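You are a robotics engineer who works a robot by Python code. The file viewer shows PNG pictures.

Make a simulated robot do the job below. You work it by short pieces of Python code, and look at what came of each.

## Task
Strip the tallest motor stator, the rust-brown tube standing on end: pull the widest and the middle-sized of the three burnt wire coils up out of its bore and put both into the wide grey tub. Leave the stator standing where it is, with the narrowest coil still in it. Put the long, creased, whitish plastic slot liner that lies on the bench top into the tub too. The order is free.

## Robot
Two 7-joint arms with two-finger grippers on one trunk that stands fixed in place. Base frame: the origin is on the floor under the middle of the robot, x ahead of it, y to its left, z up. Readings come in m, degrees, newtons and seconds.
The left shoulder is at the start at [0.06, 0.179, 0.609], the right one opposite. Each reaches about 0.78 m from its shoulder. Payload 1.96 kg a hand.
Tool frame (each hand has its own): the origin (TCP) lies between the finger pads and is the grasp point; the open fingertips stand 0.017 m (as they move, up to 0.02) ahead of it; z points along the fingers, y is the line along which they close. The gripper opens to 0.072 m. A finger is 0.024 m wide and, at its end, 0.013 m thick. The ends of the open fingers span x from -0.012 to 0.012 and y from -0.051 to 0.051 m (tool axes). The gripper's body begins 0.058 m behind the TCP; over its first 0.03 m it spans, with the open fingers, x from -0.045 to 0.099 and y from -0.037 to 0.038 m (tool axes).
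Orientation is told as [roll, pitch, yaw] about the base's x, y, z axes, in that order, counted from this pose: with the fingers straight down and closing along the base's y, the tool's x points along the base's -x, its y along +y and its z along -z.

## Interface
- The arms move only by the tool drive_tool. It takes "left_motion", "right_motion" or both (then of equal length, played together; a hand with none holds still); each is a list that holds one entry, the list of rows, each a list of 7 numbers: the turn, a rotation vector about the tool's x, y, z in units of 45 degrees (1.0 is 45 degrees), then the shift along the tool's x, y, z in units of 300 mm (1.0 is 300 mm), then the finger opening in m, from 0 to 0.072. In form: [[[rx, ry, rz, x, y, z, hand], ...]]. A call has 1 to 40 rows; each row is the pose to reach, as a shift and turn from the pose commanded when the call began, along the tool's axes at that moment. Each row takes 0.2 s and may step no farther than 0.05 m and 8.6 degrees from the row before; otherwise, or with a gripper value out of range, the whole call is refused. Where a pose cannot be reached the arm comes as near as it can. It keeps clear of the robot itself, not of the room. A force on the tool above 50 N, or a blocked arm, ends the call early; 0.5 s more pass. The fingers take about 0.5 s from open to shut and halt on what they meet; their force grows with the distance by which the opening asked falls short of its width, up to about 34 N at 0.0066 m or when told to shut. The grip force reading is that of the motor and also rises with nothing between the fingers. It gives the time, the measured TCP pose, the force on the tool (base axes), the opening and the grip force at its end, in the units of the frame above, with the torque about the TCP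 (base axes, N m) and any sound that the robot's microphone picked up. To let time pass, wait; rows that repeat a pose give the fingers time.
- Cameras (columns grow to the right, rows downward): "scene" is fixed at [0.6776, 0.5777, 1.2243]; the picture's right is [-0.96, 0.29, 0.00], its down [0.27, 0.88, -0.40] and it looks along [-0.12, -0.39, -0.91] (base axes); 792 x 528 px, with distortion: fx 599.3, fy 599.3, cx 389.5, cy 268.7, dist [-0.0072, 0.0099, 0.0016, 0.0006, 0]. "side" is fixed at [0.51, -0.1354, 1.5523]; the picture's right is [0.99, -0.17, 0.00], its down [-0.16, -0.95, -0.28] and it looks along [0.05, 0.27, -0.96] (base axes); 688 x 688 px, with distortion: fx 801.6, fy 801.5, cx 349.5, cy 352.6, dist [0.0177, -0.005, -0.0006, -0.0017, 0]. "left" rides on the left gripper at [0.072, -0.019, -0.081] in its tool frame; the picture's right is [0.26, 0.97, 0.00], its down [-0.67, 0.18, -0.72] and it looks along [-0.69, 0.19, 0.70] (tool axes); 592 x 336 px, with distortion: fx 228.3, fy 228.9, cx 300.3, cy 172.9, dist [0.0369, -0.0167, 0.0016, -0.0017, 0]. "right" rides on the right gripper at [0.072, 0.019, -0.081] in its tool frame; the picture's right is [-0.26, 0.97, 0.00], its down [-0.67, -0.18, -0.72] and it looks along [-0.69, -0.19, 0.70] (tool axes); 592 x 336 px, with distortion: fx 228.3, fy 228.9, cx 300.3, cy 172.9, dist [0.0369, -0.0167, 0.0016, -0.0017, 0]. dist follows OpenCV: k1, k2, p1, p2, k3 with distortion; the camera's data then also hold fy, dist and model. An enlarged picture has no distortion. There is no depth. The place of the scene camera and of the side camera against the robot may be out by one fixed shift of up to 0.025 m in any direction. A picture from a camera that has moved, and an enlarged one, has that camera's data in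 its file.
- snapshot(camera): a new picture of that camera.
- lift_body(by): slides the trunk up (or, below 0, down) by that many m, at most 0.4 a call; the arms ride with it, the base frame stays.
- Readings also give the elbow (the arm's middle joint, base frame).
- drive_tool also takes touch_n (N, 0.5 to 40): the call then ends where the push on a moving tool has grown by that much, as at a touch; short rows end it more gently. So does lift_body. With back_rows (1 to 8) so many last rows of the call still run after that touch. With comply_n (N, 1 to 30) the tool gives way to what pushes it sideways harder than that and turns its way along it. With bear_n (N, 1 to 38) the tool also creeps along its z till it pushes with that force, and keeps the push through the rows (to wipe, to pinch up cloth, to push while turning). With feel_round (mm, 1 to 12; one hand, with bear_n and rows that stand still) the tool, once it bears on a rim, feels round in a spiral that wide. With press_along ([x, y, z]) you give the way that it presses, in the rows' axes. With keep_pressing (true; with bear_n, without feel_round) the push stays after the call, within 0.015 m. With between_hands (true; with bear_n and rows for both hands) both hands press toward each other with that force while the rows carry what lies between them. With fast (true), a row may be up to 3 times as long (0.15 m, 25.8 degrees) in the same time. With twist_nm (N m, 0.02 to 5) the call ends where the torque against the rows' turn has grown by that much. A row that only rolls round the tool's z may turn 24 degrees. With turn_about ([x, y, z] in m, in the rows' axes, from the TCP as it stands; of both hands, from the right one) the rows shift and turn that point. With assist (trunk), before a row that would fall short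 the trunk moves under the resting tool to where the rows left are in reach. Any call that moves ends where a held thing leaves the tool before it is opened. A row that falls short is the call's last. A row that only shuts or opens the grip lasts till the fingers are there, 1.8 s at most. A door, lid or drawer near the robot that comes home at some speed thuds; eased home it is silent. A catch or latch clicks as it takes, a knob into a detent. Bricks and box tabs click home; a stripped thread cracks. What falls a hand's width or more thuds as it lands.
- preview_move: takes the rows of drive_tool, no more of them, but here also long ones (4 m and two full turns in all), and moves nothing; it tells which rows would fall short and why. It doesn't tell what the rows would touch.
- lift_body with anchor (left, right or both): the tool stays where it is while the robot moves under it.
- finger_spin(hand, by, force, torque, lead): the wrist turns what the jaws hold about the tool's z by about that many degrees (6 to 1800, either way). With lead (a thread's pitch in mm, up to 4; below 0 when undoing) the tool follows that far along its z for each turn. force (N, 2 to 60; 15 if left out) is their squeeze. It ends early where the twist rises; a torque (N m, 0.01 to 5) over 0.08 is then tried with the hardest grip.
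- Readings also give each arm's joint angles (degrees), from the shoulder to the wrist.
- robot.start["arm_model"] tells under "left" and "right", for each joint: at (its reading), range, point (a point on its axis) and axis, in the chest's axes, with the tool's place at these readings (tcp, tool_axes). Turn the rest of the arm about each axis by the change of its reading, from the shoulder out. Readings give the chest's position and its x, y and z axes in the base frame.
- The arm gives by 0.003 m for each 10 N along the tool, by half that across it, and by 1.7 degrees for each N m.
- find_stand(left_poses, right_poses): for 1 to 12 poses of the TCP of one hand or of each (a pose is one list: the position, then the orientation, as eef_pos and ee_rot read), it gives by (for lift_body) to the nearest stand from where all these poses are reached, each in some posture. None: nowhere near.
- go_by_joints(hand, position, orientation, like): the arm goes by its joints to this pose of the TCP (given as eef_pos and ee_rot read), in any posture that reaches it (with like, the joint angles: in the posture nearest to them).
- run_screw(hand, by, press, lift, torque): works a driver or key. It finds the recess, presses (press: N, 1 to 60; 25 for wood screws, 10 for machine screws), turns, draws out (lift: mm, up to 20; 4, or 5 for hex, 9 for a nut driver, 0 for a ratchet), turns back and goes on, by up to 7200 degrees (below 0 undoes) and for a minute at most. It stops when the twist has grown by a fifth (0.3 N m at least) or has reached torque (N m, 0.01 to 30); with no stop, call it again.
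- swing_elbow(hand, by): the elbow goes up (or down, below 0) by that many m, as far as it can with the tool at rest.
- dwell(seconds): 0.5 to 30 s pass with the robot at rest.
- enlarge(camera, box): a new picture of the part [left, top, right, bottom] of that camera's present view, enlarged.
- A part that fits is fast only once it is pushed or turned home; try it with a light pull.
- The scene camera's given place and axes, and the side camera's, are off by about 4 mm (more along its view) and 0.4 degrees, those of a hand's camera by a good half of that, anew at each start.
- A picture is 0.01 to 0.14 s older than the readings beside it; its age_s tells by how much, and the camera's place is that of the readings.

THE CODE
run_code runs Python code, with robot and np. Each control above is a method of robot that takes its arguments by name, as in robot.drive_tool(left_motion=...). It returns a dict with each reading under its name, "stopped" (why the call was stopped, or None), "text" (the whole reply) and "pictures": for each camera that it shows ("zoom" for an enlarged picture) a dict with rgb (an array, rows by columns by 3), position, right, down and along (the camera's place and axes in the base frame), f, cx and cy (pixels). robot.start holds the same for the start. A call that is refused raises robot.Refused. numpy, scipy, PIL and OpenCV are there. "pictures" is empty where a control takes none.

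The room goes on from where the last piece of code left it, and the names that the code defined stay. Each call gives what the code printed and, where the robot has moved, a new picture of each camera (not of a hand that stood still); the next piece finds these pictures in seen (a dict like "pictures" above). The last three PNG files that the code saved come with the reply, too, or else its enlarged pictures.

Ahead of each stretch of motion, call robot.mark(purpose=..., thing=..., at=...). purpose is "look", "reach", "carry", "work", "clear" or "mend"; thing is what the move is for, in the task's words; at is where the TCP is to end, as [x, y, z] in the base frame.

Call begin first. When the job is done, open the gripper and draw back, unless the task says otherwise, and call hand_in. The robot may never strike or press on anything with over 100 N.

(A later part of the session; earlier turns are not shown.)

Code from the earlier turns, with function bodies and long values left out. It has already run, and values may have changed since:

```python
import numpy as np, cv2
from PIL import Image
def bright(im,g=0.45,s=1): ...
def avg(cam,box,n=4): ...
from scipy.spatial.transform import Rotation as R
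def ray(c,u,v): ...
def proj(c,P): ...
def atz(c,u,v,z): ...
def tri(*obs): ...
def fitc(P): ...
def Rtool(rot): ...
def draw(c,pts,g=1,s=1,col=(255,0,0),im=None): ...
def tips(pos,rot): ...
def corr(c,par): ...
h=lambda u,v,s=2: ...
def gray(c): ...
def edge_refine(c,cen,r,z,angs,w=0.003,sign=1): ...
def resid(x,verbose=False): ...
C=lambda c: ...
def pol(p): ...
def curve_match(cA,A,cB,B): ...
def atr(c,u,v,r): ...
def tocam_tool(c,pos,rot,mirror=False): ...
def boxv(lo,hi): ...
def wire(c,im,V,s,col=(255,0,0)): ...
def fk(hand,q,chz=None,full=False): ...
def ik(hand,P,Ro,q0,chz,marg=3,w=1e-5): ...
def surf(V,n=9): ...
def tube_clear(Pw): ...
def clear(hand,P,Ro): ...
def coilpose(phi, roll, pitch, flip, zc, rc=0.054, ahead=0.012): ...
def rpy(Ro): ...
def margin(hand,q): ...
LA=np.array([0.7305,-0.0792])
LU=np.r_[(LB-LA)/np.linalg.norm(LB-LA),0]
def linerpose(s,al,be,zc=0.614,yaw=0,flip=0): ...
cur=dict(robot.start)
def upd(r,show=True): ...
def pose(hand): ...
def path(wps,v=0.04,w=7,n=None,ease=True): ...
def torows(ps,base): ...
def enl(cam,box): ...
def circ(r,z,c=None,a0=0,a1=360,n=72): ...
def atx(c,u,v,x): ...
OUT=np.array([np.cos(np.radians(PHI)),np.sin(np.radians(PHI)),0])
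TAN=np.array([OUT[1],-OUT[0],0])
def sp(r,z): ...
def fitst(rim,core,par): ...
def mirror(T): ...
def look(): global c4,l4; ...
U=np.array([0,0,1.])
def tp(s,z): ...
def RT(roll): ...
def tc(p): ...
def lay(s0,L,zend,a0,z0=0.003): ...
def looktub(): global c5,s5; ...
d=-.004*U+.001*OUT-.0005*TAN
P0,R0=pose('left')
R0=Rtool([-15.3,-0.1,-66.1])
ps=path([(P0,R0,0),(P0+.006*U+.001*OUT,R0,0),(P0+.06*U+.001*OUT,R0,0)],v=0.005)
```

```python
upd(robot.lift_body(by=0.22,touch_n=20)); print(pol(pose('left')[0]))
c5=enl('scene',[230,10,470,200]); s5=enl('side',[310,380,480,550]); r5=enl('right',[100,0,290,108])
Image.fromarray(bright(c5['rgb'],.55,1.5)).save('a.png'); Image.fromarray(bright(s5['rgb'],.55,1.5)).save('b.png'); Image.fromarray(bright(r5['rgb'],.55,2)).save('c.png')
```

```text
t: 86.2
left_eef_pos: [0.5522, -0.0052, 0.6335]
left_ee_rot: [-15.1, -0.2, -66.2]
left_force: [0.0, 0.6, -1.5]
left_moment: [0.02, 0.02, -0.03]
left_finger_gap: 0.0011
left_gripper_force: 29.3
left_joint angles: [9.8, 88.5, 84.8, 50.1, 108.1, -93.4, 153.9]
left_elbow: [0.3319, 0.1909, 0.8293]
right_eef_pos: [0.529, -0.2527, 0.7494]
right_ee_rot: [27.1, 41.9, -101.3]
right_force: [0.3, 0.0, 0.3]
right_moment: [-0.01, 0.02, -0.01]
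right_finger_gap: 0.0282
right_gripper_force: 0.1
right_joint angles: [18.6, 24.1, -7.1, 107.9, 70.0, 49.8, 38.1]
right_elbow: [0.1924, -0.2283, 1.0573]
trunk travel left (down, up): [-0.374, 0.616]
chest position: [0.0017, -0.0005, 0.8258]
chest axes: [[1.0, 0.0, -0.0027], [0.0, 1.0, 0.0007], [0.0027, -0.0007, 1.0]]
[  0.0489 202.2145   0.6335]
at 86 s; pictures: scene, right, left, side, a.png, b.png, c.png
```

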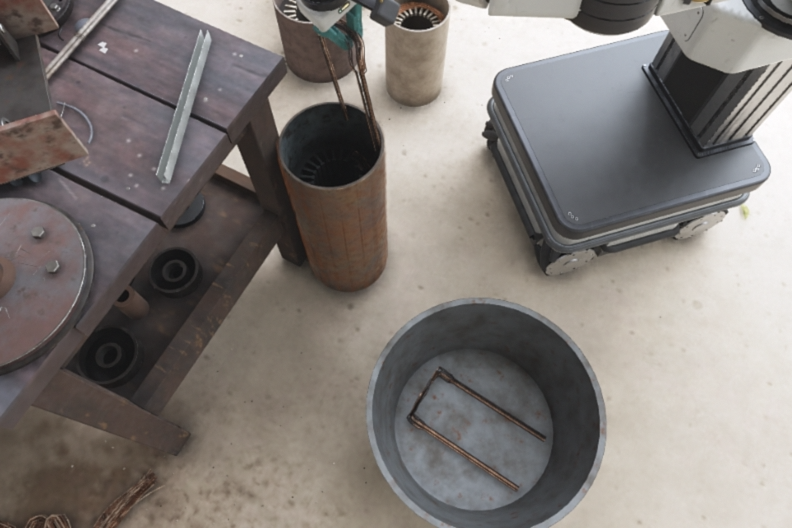

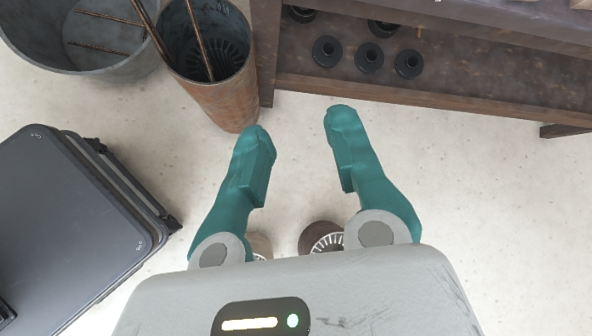

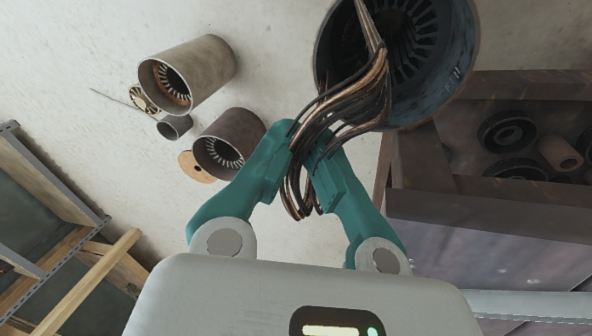

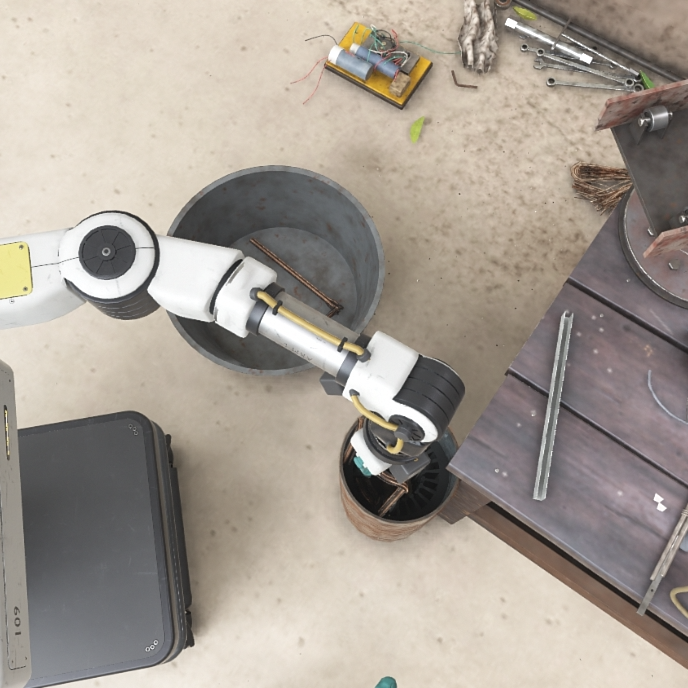

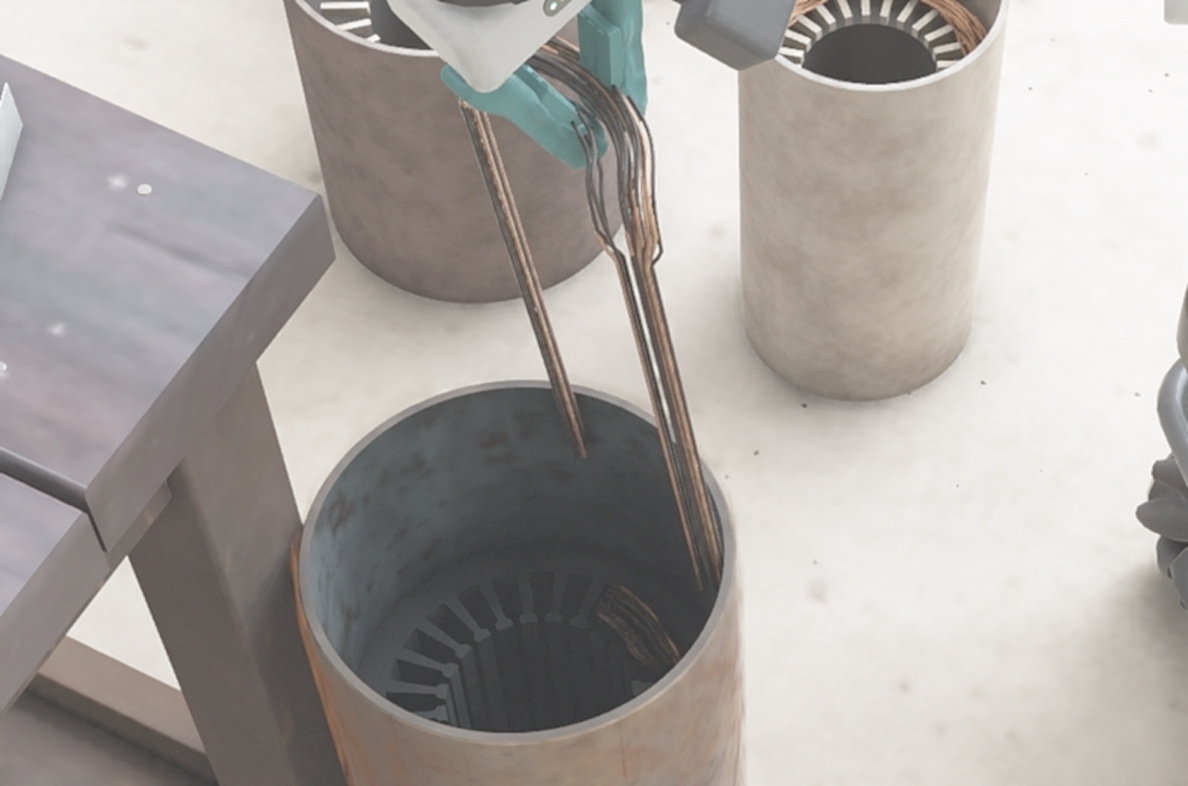

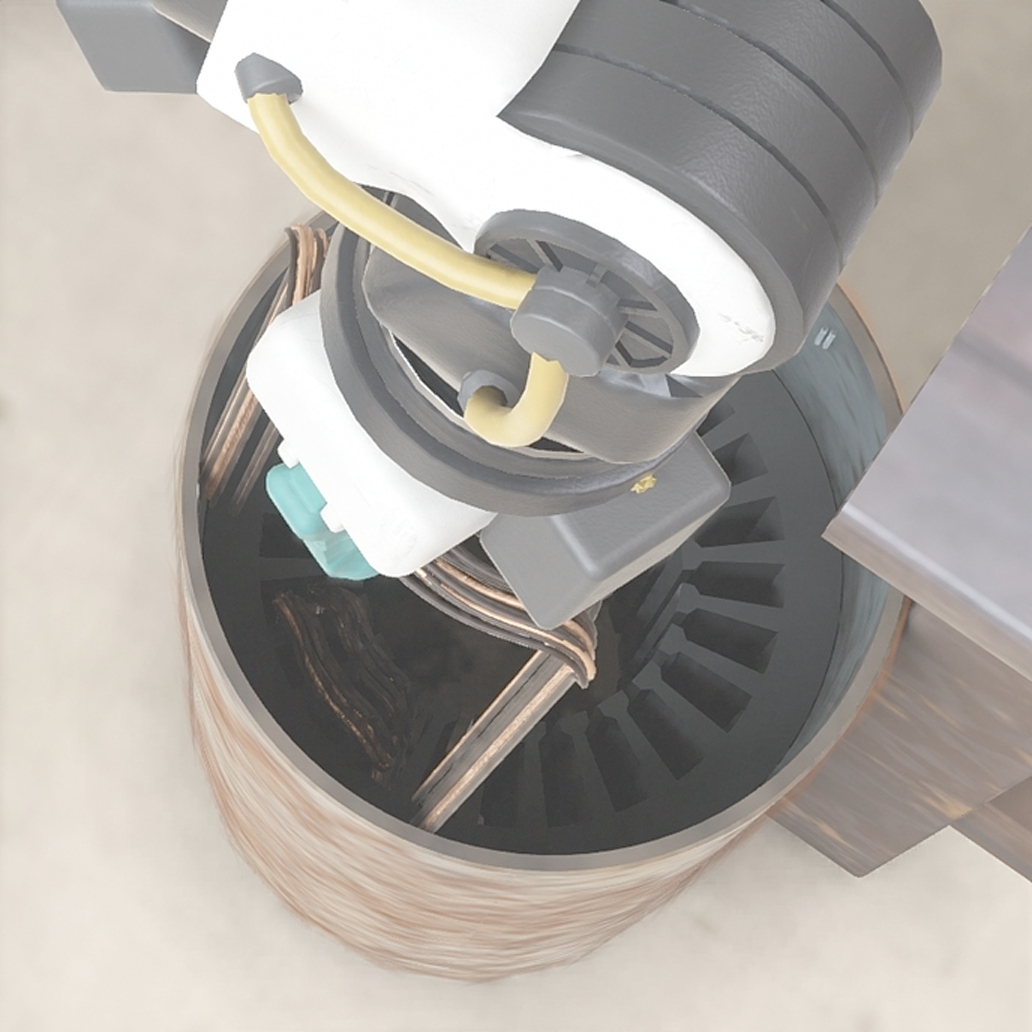

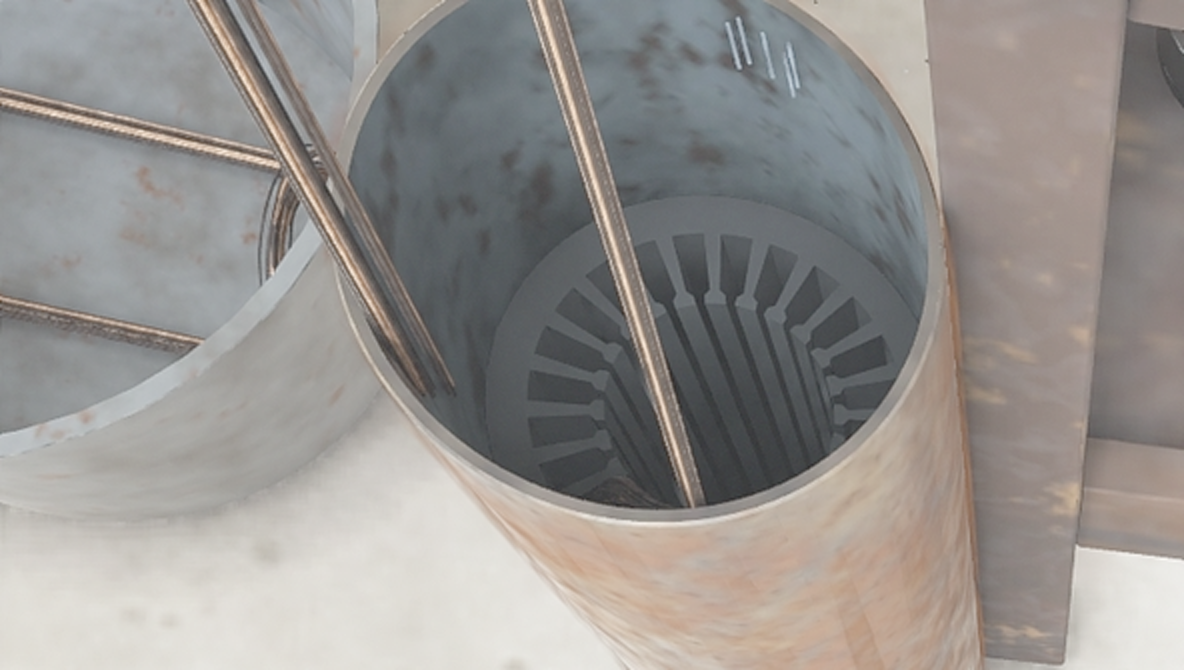

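```python
t1,e=tri((C(c5),*h(584,457,1.5)),(C(s5),*h(420,822,1.5))); P0,R0=pose('left'); print(t1,e,np.linalg.norm(t1-P0))
DA=60.; D=np.array([np.cos(np.radians(DA)),np.sin(np.radians(DA)),0]); E=np.array([D[1],-D[0],0])
qq=np.array([78,68,63,86,102,-78,0.])
for P,Ro,chz in [(tp(.095,.61),RT(14),.826),(tp(-.05,.16),RT(24),.486),(tp(-.105,.045),RT(8),.486)]:
    qq,e=ik('left',P,Ro,qq,chz); print(np.round(qq),round(e,4),fk('left',qq,chz,True)[2][3])
ps=path([(P0,R0,0),(P0+.05*U,R0,0),(P0+[-.025,.04,.065],coilpose(195,15,0,0,.3)[1],0),(np.array([.50,.22,.69]),coilpose(145,14,0,0,.3)[1],0),(tp(.095,.61),RT(14),0)],v=0.028)
rows=torows(ps,(P0,R0)); print(len(ps)); pv=robot.preview_move(left_motion=rows)['text']; print(pv)
if 'every row' in pv and t1[2]>0.385:
    robot.mark(purpose='carry',thing='middle-sized wire coil',at=[float(a) for a in tp(-.105,.045)])
    r=upd(robot.drive_tool(left_motion=rows))
    if r['stopped'] is None: upd(robot.lift_body(by=-0.34))
    looktub()
```

```text
[ 0.5551 -0.05    0.3943] [np.float64(0.0008170277525578437), np.float64(0.0008170277525578804)] 0.24333660253848252
[ 70.  78.  66.  68.  99. -65. -33.] 0.0 [0.1822 0.4167 0.8697]
[ 79.  85.  59. 109.  58. -62.  13.] 0.0 [0.1416 0.4369 0.4938]
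[ 75. 100.  53.  96.  64. -55.   5.] 0.0 [0.1542 0.4237 0.419 ]
29
every row is in reach
t: 93.1
left_eef_pos: [0.5007, 0.5254, 0.6087]
left_ee_rot: [-13.6, 0.1, 150.1]
left_force: [0.0, 0.7, -1.3]
left_moment: [0.01, 0.01, -0.02]
left_finger_gap: 0.0
left_gripper_force: 29.2
left_joint angles: [72.9, 86.1, 78.3, 69.1, 86.1, -72.8, -31.9]
left_elbow: [0.1711, 0.4259, 0.8408]
right_eef_pos: [0.5299, -0.2514, 0.7506]
right_ee_rot: [27.1, 41.8, -101.5]
right_force: [-0.4, -0.2, -1.0]
right_moment: [0.02, -0.02, 0.03]
right_finger_gap: 0.0282
right_gripper_force: 0.0
right_joint angles: [18.6, 24.4, -7.0, 107.8, 70.1, 49.7, 37.9]
right_elbow: [0.194, -0.2297, 1.0586]
left joints allow a turn about the tool's z of: [140.0, -200.0]
trunk travel left (down, up): [-0.374, 0.616]
chest position: [0.0016, 0.0013, 0.8278]
chest axes: [[1.0, 0.0, -0.0021], [0.0, 1.0, -0.001], [0.0021, 0.001, 1.0]]
t: 97.8
left_eef_pos: [0.5014, 0.5266, 0.2698]
left_ee_rot: [-13.6, 0.1, 150.1]
left_force: [-0.5, -0.2, -2.0]
left_moment: [0.03, -0.05, -0.04]
left_finger_gap: 0.0
left_gripper_force: 28.9
left_joint angles: [73.0, 87.1, 79.6, 69.0, 84.7, -73.6, -32.1]
left_elbow: [0.1743, 0.4277, 0.4982]
right_eef_pos: [0.53, -0.252, 0.4102]
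right_ee_rot: [27.1, 41.8, -101.5]
right_force: [-0.3, -0.2, 0.1]
right_moment: [0.0, 0.0, 0.01]
right_finger_gap: 0.0282
right_gripper_force: 0.1
right_joint angles: [18.9, 24.6, -6.7, 107.6, 70.1, 49.6, 37.8]
right_elbow: [0.1935, -0.2279, 0.7225]
trunk travel left (down, up): [-0.034, 0.956]
chest position: [0.0006, 0.0, 0.4895]
chest axes: [[1.0, 0.0, -0.0021], [0.0, 1.0, -0.001], [0.0021, 0.001, 1.0]]
at 98 s; pictures: scene, right, left, side, a.png, b.png
```

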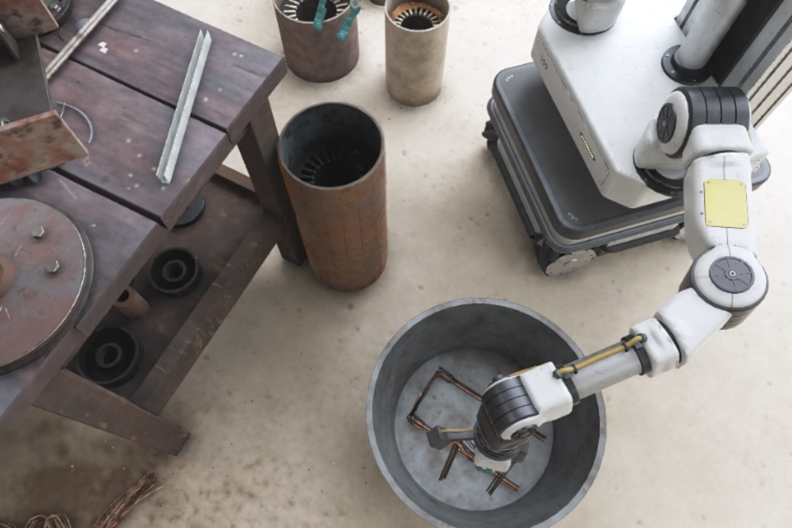

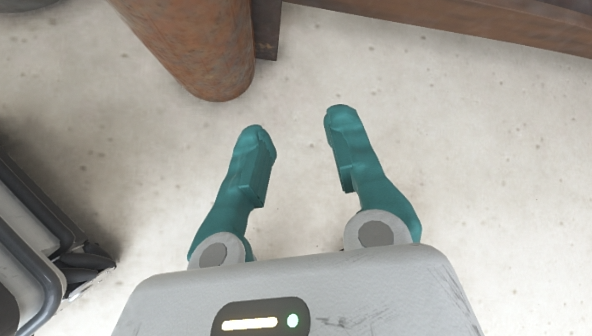

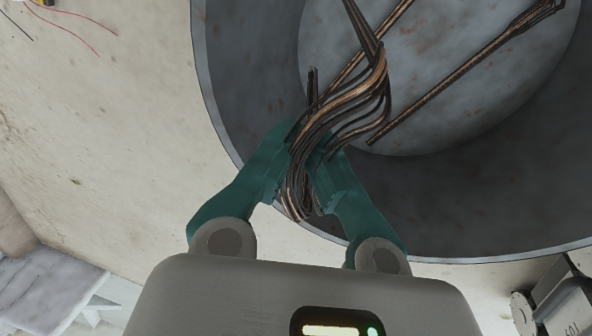

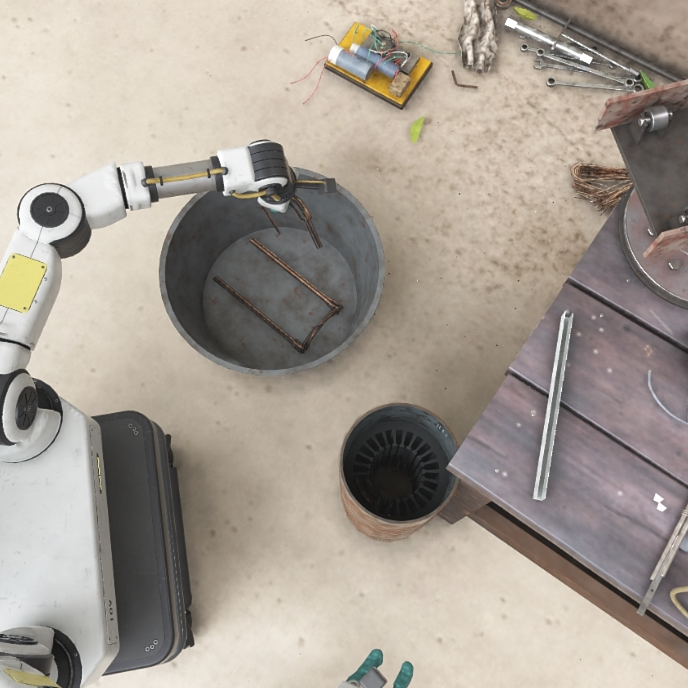

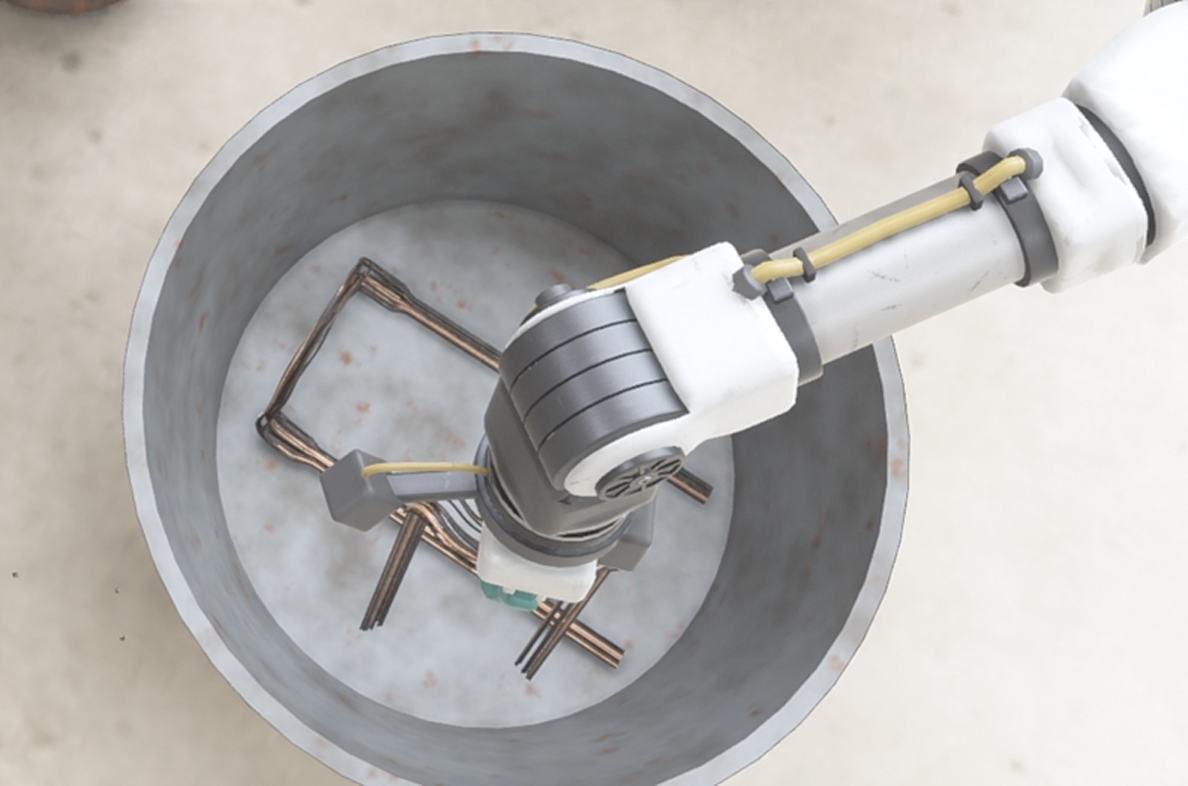

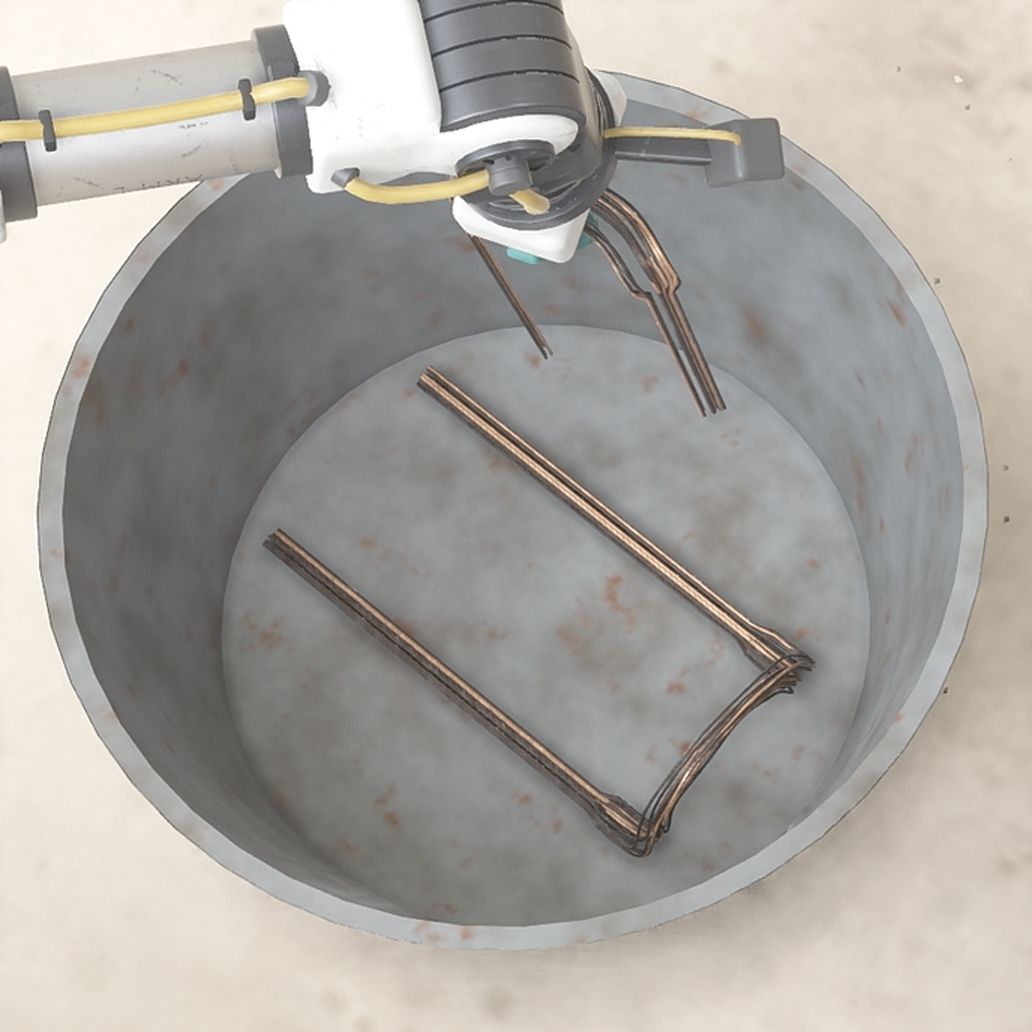

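```python
P0,R0=pose('left'); tt=[]
for a,b in [((372,626),(714,411)),((523,671),(548,355))]:
    p,e=tri((C(c5),*h(*a,1.5)),(C(s5),*h(*b,1.5))); print(tc(p),e[0]); tt.append(tc(p))
t=np.mean(tt,0); q=tc(P0); L=np.hypot(t[0]-q[0],q[2]-t[2]); a0=np.degrees(np.arctan2(t[0]-q[0],q[2]-t[2])); print(q,L,a0)
s0=0.128
def arcw(amin): return [(tp(s0+ds-(L-.002)*np.sin(np.radians(a)),.003+(L-.002)*np.cos(np.radians(a))),RT(ro),0) for a,ds,ro in [(a0+1,0,15),(24,0,20),(38,0,24),(50,0,22),(60,.001,17),(70,.002,12),(79,.002,7)] if a>amin]
ps=path([(P0,R0,0)]+arcw(0),v=0.018); rows=torows(ps,(P0,R0)); print(len(ps),tc(ps[-1][0])); pv=robot.preview_move(left_motion=rows)['text']; print(pv)
if 'every row' in pv and 0.225<L<0.252 and a0<20:
    r=upd(robot.drive_tool(left_motion=rows)); looktub()
```

```text
[0.1167 0.0439 0.0391] 0.0004095901692172613
[ 0.1202 -0.0447  0.0302] 0.0008478069012724279
[ 0.0952 -0.0009  0.2698] 0.23629453979026066 5.658691175231192
23 [-0.1    -0.      0.0477]
every row is in reach
t: 99.4
left_eef_pos: [0.4875, 0.5014, 0.2242]
left_ee_rot: [-18.5, -0.2, 149.7]
left_force: [-0.1, -0.2, -0.6]
left_moment: [-0.02, 0.0, 0.0]
left_finger_gap: 0.0
left_gripper_force: 30.2
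left_joint angles: [76.8, 88.5, 73.7, 81.1, 76.1, -66.8, -20.6]
left_elbow: [0.1541, 0.4349, 0.4889]
right_eef_pos: [0.53, -0.2522, 0.4098]
right_ee_rot: [27.1, 41.8, -101.5]
right_force: [0.2, 0.0, 0.1]
right_moment: [0.05, 0.0, -0.02]
right_finger_gap: 0.0282
right_gripper_force: 0.0
right_joint angles: [18.9, 24.7, -6.7, 107.6, 70.1, 49.6, 37.8]
right_elbow: [0.1935, -0.2279, 0.7225]
left joints allow a turn about the tool's z of: [150.0, -220.0]
trunk travel left (down, up): [-0.035, 0.955]
chest position: [0.0005, -0.0001, 0.4895]
chest axes: [[1.0, 0.0, -0.0018], [0.0, 1.0, -0.0007], [0.0018, 0.0007, 1.0]]
stopped in row 7 (left hand): the held thing left the tool; the commanded pose is now the measured one
at 99 s; pictures: scene, left, side, a.png, b.png
```

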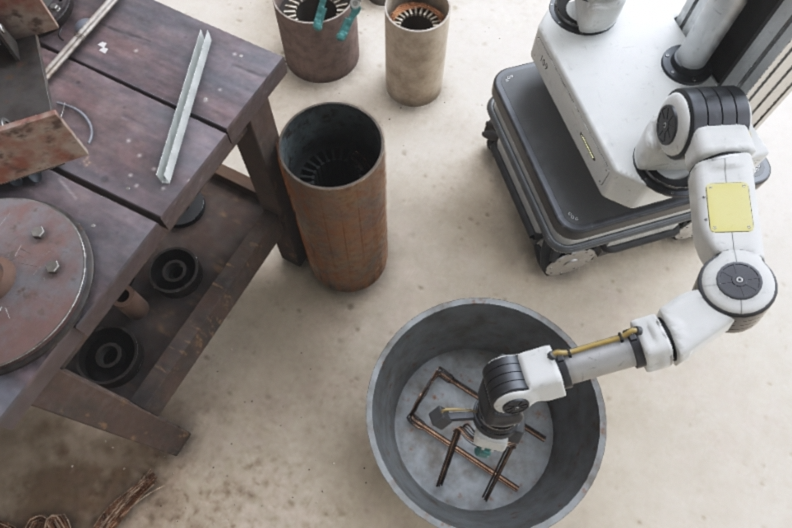

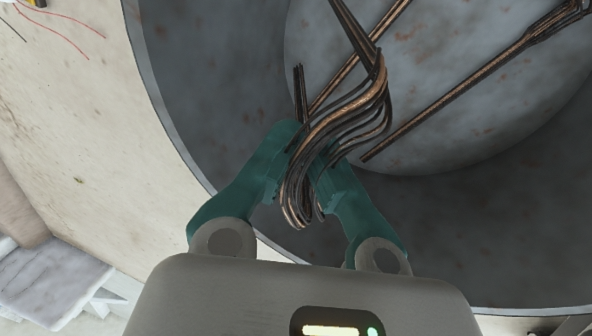

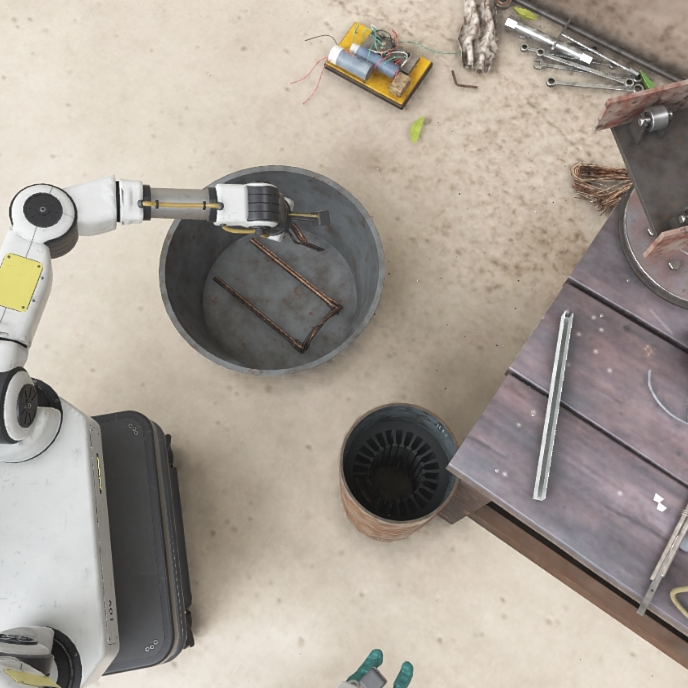

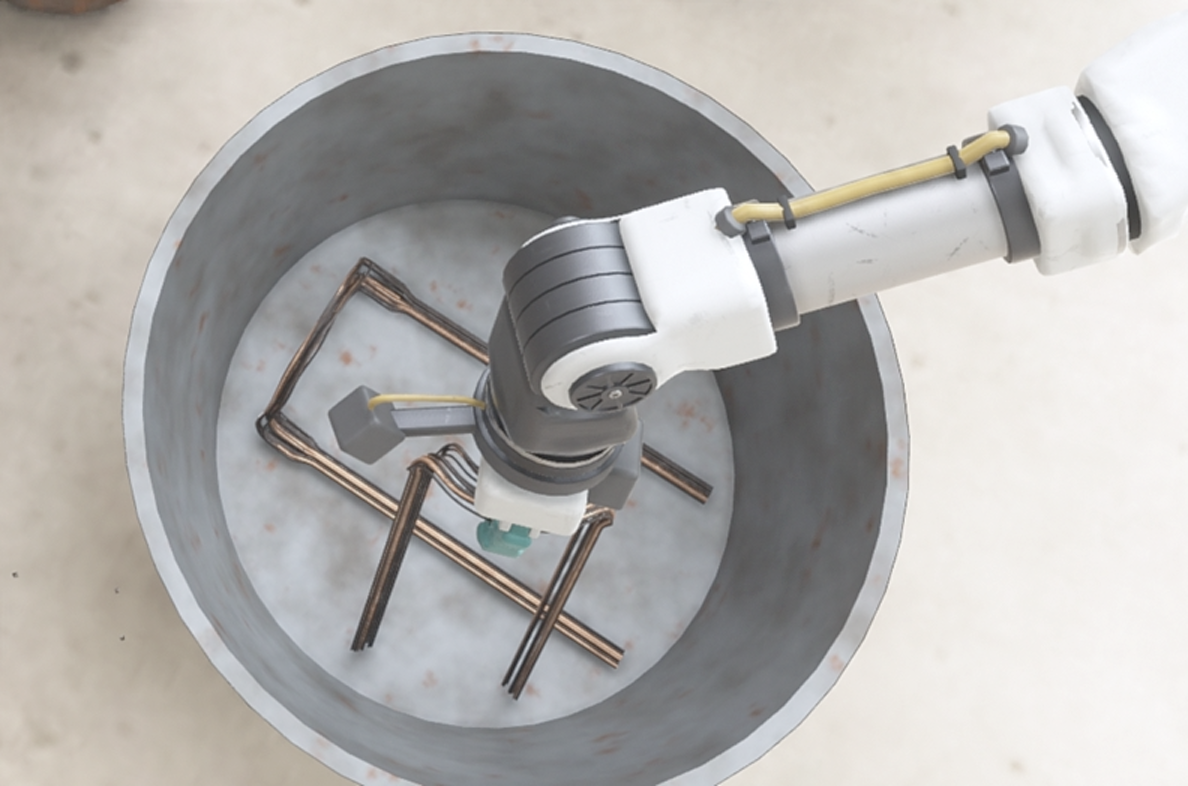

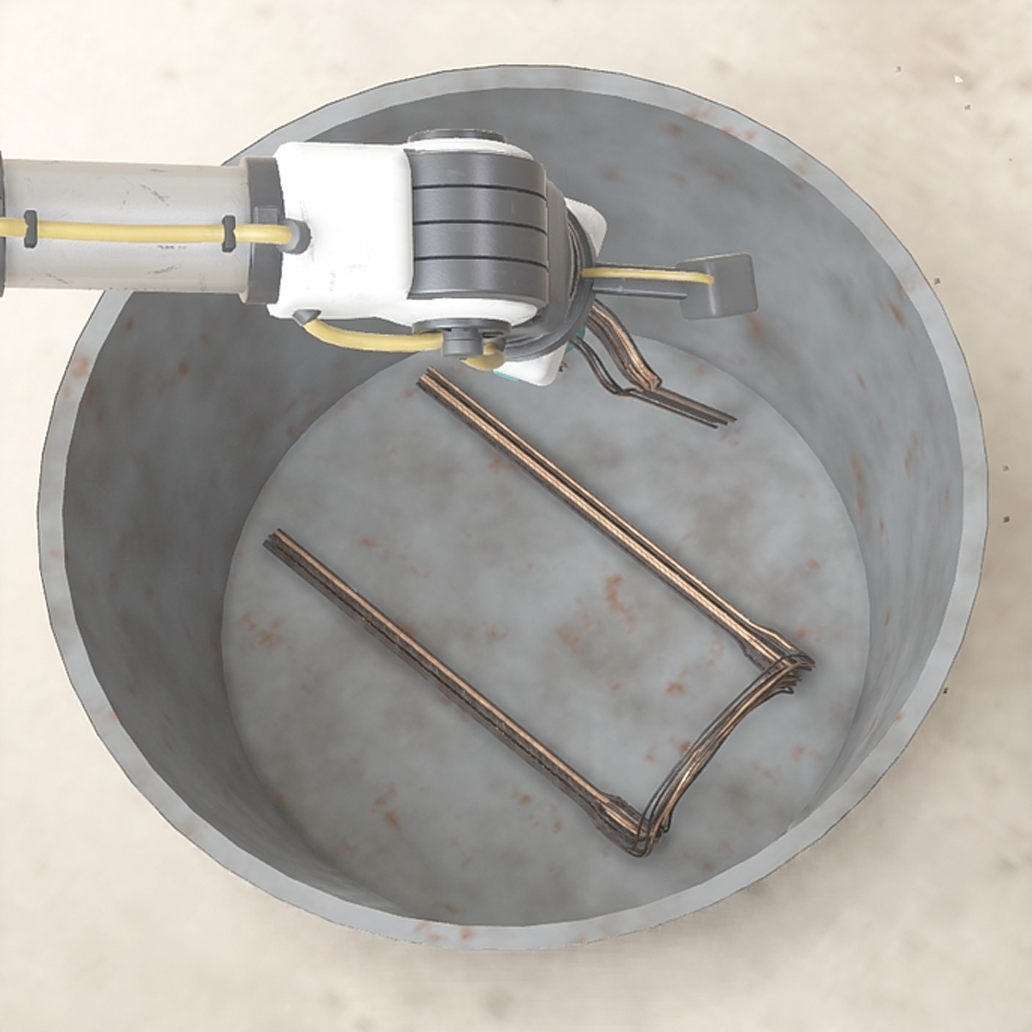

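```python
s0=(tc(atz(C(c5),*h(361,648,1.5),.004))[0]+tc(atz(C(c5),*h(510,692,1.5),.004))[0])/2; P0,R0=pose('left'); print(s0,tc(P0))
L=0.235
ps=path([(P0,R0,0)]+arcw(30),v=0.018); rows=torows(ps,(P0,R0)); print(len(ps),tc(ps[-1][0]))
r=upd(robot.drive_tool(left_motion=rows)); looktub()
```

```text
0.12867918604972295 [ 0.0664 -0.0004  0.2242]
18 [-0.098  -0.      0.0475]
t: 103.2
left_eef_pos: [0.4062, 0.3581, 0.0459]
left_ee_rot: [-7.1, 0.1, 150.1]
left_force: [0.4, 0.6, 0.2]
left_moment: [-0.01, 0.0, -0.04]
left_finger_gap: 0.0
left_gripper_force: 29.0
left_joint angles: [77.5, 103.8, 56.5, 94.1, 62.8, -58.5, 0.5]
left_elbow: [0.144, 0.4251, 0.4039]
right_eef_pos: [0.5293, -0.2526, 0.4101]
right_ee_rot: [27.1, 41.8, -101.5]
right_force: [-0.3, -0.4, 0.2]
right_moment: [0.0, 0.0, -0.02]
right_finger_gap: 0.0282
right_gripper_force: 0.0
right_joint angles: [18.9, 24.6, -6.7, 107.6, 70.0, 49.6, 37.9]
right_elbow: [0.195, -0.2281, 0.7194]
left joints allow a turn about the tool's z of: [180.0, -170.0]
trunk travel left (down, up): [-0.035, 0.955]
chest position: [0.0006, -0.0001, 0.4884]
chest axes: [[1.0, 0.0, -0.0018], [0.0, 1.0, -0.0006], [0.0018, 0.0006, 1.0]]
at 103 s; pictures: scene, left, side, a.png, b.png
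```

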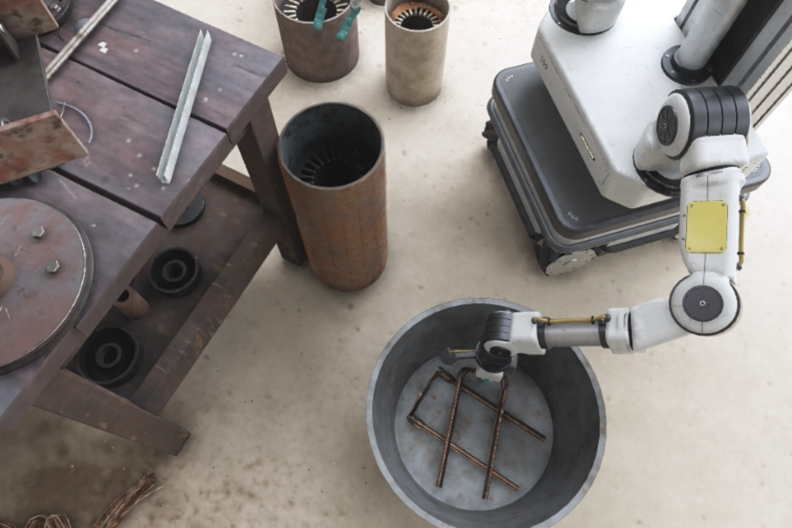

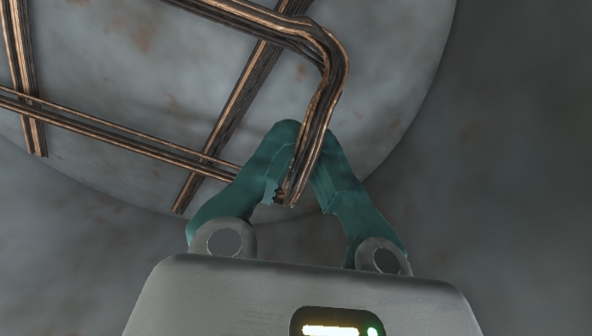

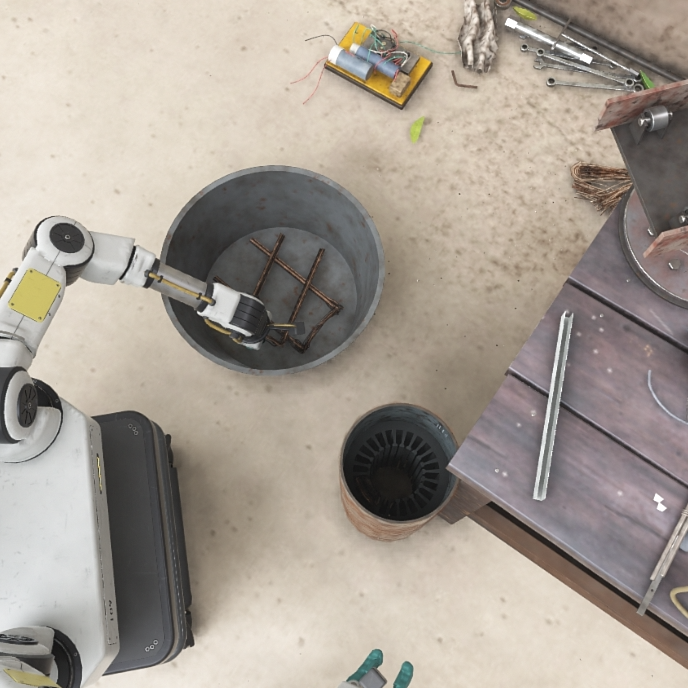

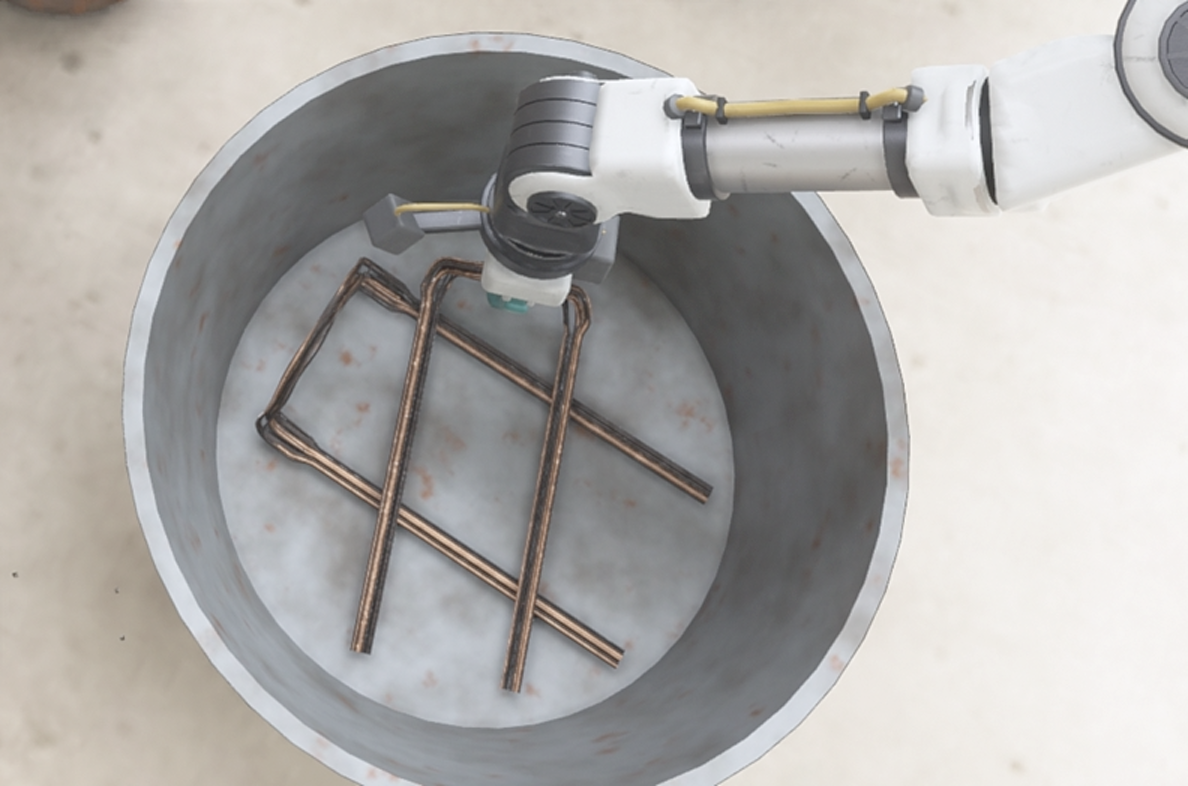

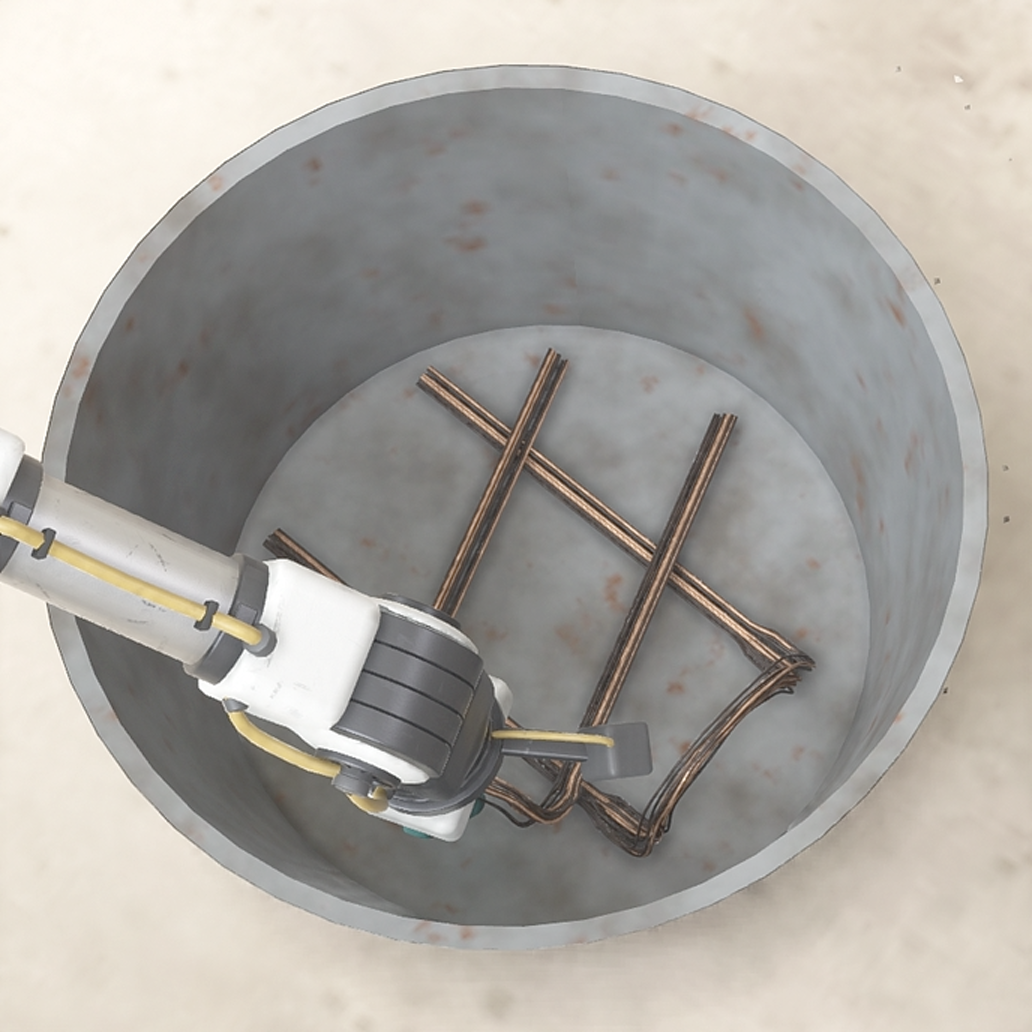

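```python
P0,R0=pose('left')
robot.mark(purpose='clear',thing='middle-sized wire coil',at=[0.31,0.58,0.56])
upd(robot.drive_tool(left_motion=torows([(P0-.004*U,R0,.028),(P0-.004*U,R0,.028)],(P0,R0))),False); print(cur['left_finger_gap'])
upd(robot.lift_body(by=0.27))
RL=linerpose(0.03,45,16,yaw=-10)[1]
def fing(g): return np.array([[x,s*(g/2+y),z] for s in(-1,1) for x,y,z in[(-.008,.001,.015),(-.008,.008,.0195),(-.008,.0147,.015),(-.012,.008,.008),(.008,.008,.0195),(0,.008,.02)]])
cp=np.array([-.004,0,.011])
PL=np.r_[LA,0]+.03*LU-RL@cp; PL[2]=0.599+.0015-(fing(.022)@RL.T)[:,2].min(); print(PL,PL+RL@cp,(PL+fing(.008)@RL.T)[[0,6]])
W=PL-.188*RL[:,2]; print(W,np.linalg.norm(W[:2]-[.06,-.179]))
P0,R0=pose('right'); pre=PL+.03*U-.012*RL[:,2]
full=path([(P0,R0,.028),(pre-.03*RL[:,2]+.005*U,RL,.023),(pre,RL,.023),(PL,RL,.023)],v=.028)
pv=robot.preview_move(right_motion=torows(full,(P0,R0)))['text']; print(pv)
if 'every row' in pv:
    pr=path([(P0,R0,.028),(pre-.03*RL[:,2]+.005*U,RL,.023),(pre,RL,.023)],n=16); pr=[(p,r,.023) for p,r,g in pr]
    Pl,Rl=pose('left'); pl=path([(Pl,Rl,.028),(np.array([.31,.58,.56]),R.from_euler('z',25,degrees=True).as_matrix()@Rl,.072)],n=16)
    pv=robot.preview_move(right_motion=torows(pr,(P0,R0)),left_motion=torows(pl,(Pl,Rl)))['text']; print(pv)
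    if 'every row' in pv:
        robot.mark(purpose='reach',thing='slot liner',at=[float(a) for a in PL])
        upd(robot.drive_tool(right_motion=torows(pr,(P0,R0)),left_motion=torows(pl,(Pl,Rl))))
        r6=enl('right',[170,0,450,160]); c6=enl('scene',[130,0,280,100]); s6=enl('side',[480,420,600,540])
        LP=np.array([[0.7351,-0.0813,0.6171],[0.7264,-0.0793,0.6165],[0.7258,-0.0772,0.5999]]); LL=np.vstack([LP+k*LU for k in np.arange(0,.231,.023)])
        Image.fromarray(draw(C(r6),LL,1,2)).save('a.png'); P,Rm=pose('right')
        Image.fromarray(draw(C(c6),P+fing(.023)@Rm.T,1,1.5)).save('b.png'); Image.fromarray(draw(C(s6),P+fing(.023)@Rm.T,1,1.5)).save('c.png')
```

```text
0.0281
t: 108.6
left_eef_pos: [0.4065, 0.3587, 0.3118]
left_ee_rot: [-6.9, 0.0, 150.0]
left_force: [-0.3, 0.1, 0.1]
left_moment: [-0.01, 0.03, 0.01]
left_finger_gap: 0.0281
left_gripper_force: 0.1
left_joint angles: [77.3, 104.9, 56.5, 92.8, 62.5, -58.3, -0.2]
left_elbow: [0.1433, 0.4253, 0.6702]
right_eef_pos: [0.5302, -0.2526, 0.6801]
right_ee_rot: [27.1, 41.8, -101.5]
right_force: [-0.7, -0.3, -0.1]
right_moment: [0.01, 0.0, 0.03]
right_finger_gap: 0.0282
right_gripper_force: 0.1
right_joint angles: [18.8, 24.9, -6.8, 107.6, 70.2, 49.6, 37.6]
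right_elbow: [0.1949, -0.2283, 0.9923]
trunk travel left (down, up): [-0.305, 0.685]
chest position: [0.0017, -0.0001, 0.7604]
chest axes: [[1.0, 0.0, -0.0017], [0.0, 1.0, -0.0005], [0.0017, 0.0005, 1.0]]
[ 0.7369 -0.0541  0.6244] [ 0.742  -0.0515  0.6142] [[ 0.7392 -0.0497  0.6074]
 [ 0.7473 -0.0549  0.6102]]
[ 0.6345 -0.1465  0.7522] 0.5754417076561694
every row is in reach
every row is in reach
t: 112.9
left_eef_pos: [0.3093, 0.5803, 0.5623]
left_ee_rot: [-6.8, 0.1, 174.9]
left_force: [0.2, -0.6, -0.8]
left_moment: [0.05, 0.0, 0.06]
left_finger_gap: 0.0698
left_gripper_force: 0.0
left_joint angles: [106.3, 78.2, 78.6, 93.3, 94.9, -75.7, -19.0]
left_elbow: [0.0178, 0.4456, 0.8067]
right_eef_pos: [0.7286, -0.0608, 0.6633]
right_ee_rot: [22.4, 42.9, -106.6]
right_force: [0.7, 0.0, 1.0]
right_moment: [-0.03, -0.02, 0.0]
right_finger_gap: 0.0229
right_gripper_force: 0.0
right_joint angles: [-6.3, 63.2, -9.6, 44.2, 54.7, 44.5, 89.5]
right_elbow: [0.3168, -0.155, 0.8491]
left joints allow a turn about the tool's z of: [150.0, -190.0]
right joints allow a turn about the tool's z of: [80.0, -280.0]
trunk travel left (down, up): [-0.305, 0.685]
chest position: [-0.0001, 0.0016, 0.7589]
chest axes: [[1.0, 0.0, -0.0018], [0.0, 1.0, -0.0014], [0.0018, 0.0014, 1.0]]
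at 113 s; pictures: scene, right, left, side, a.png, b.png, c.png
```

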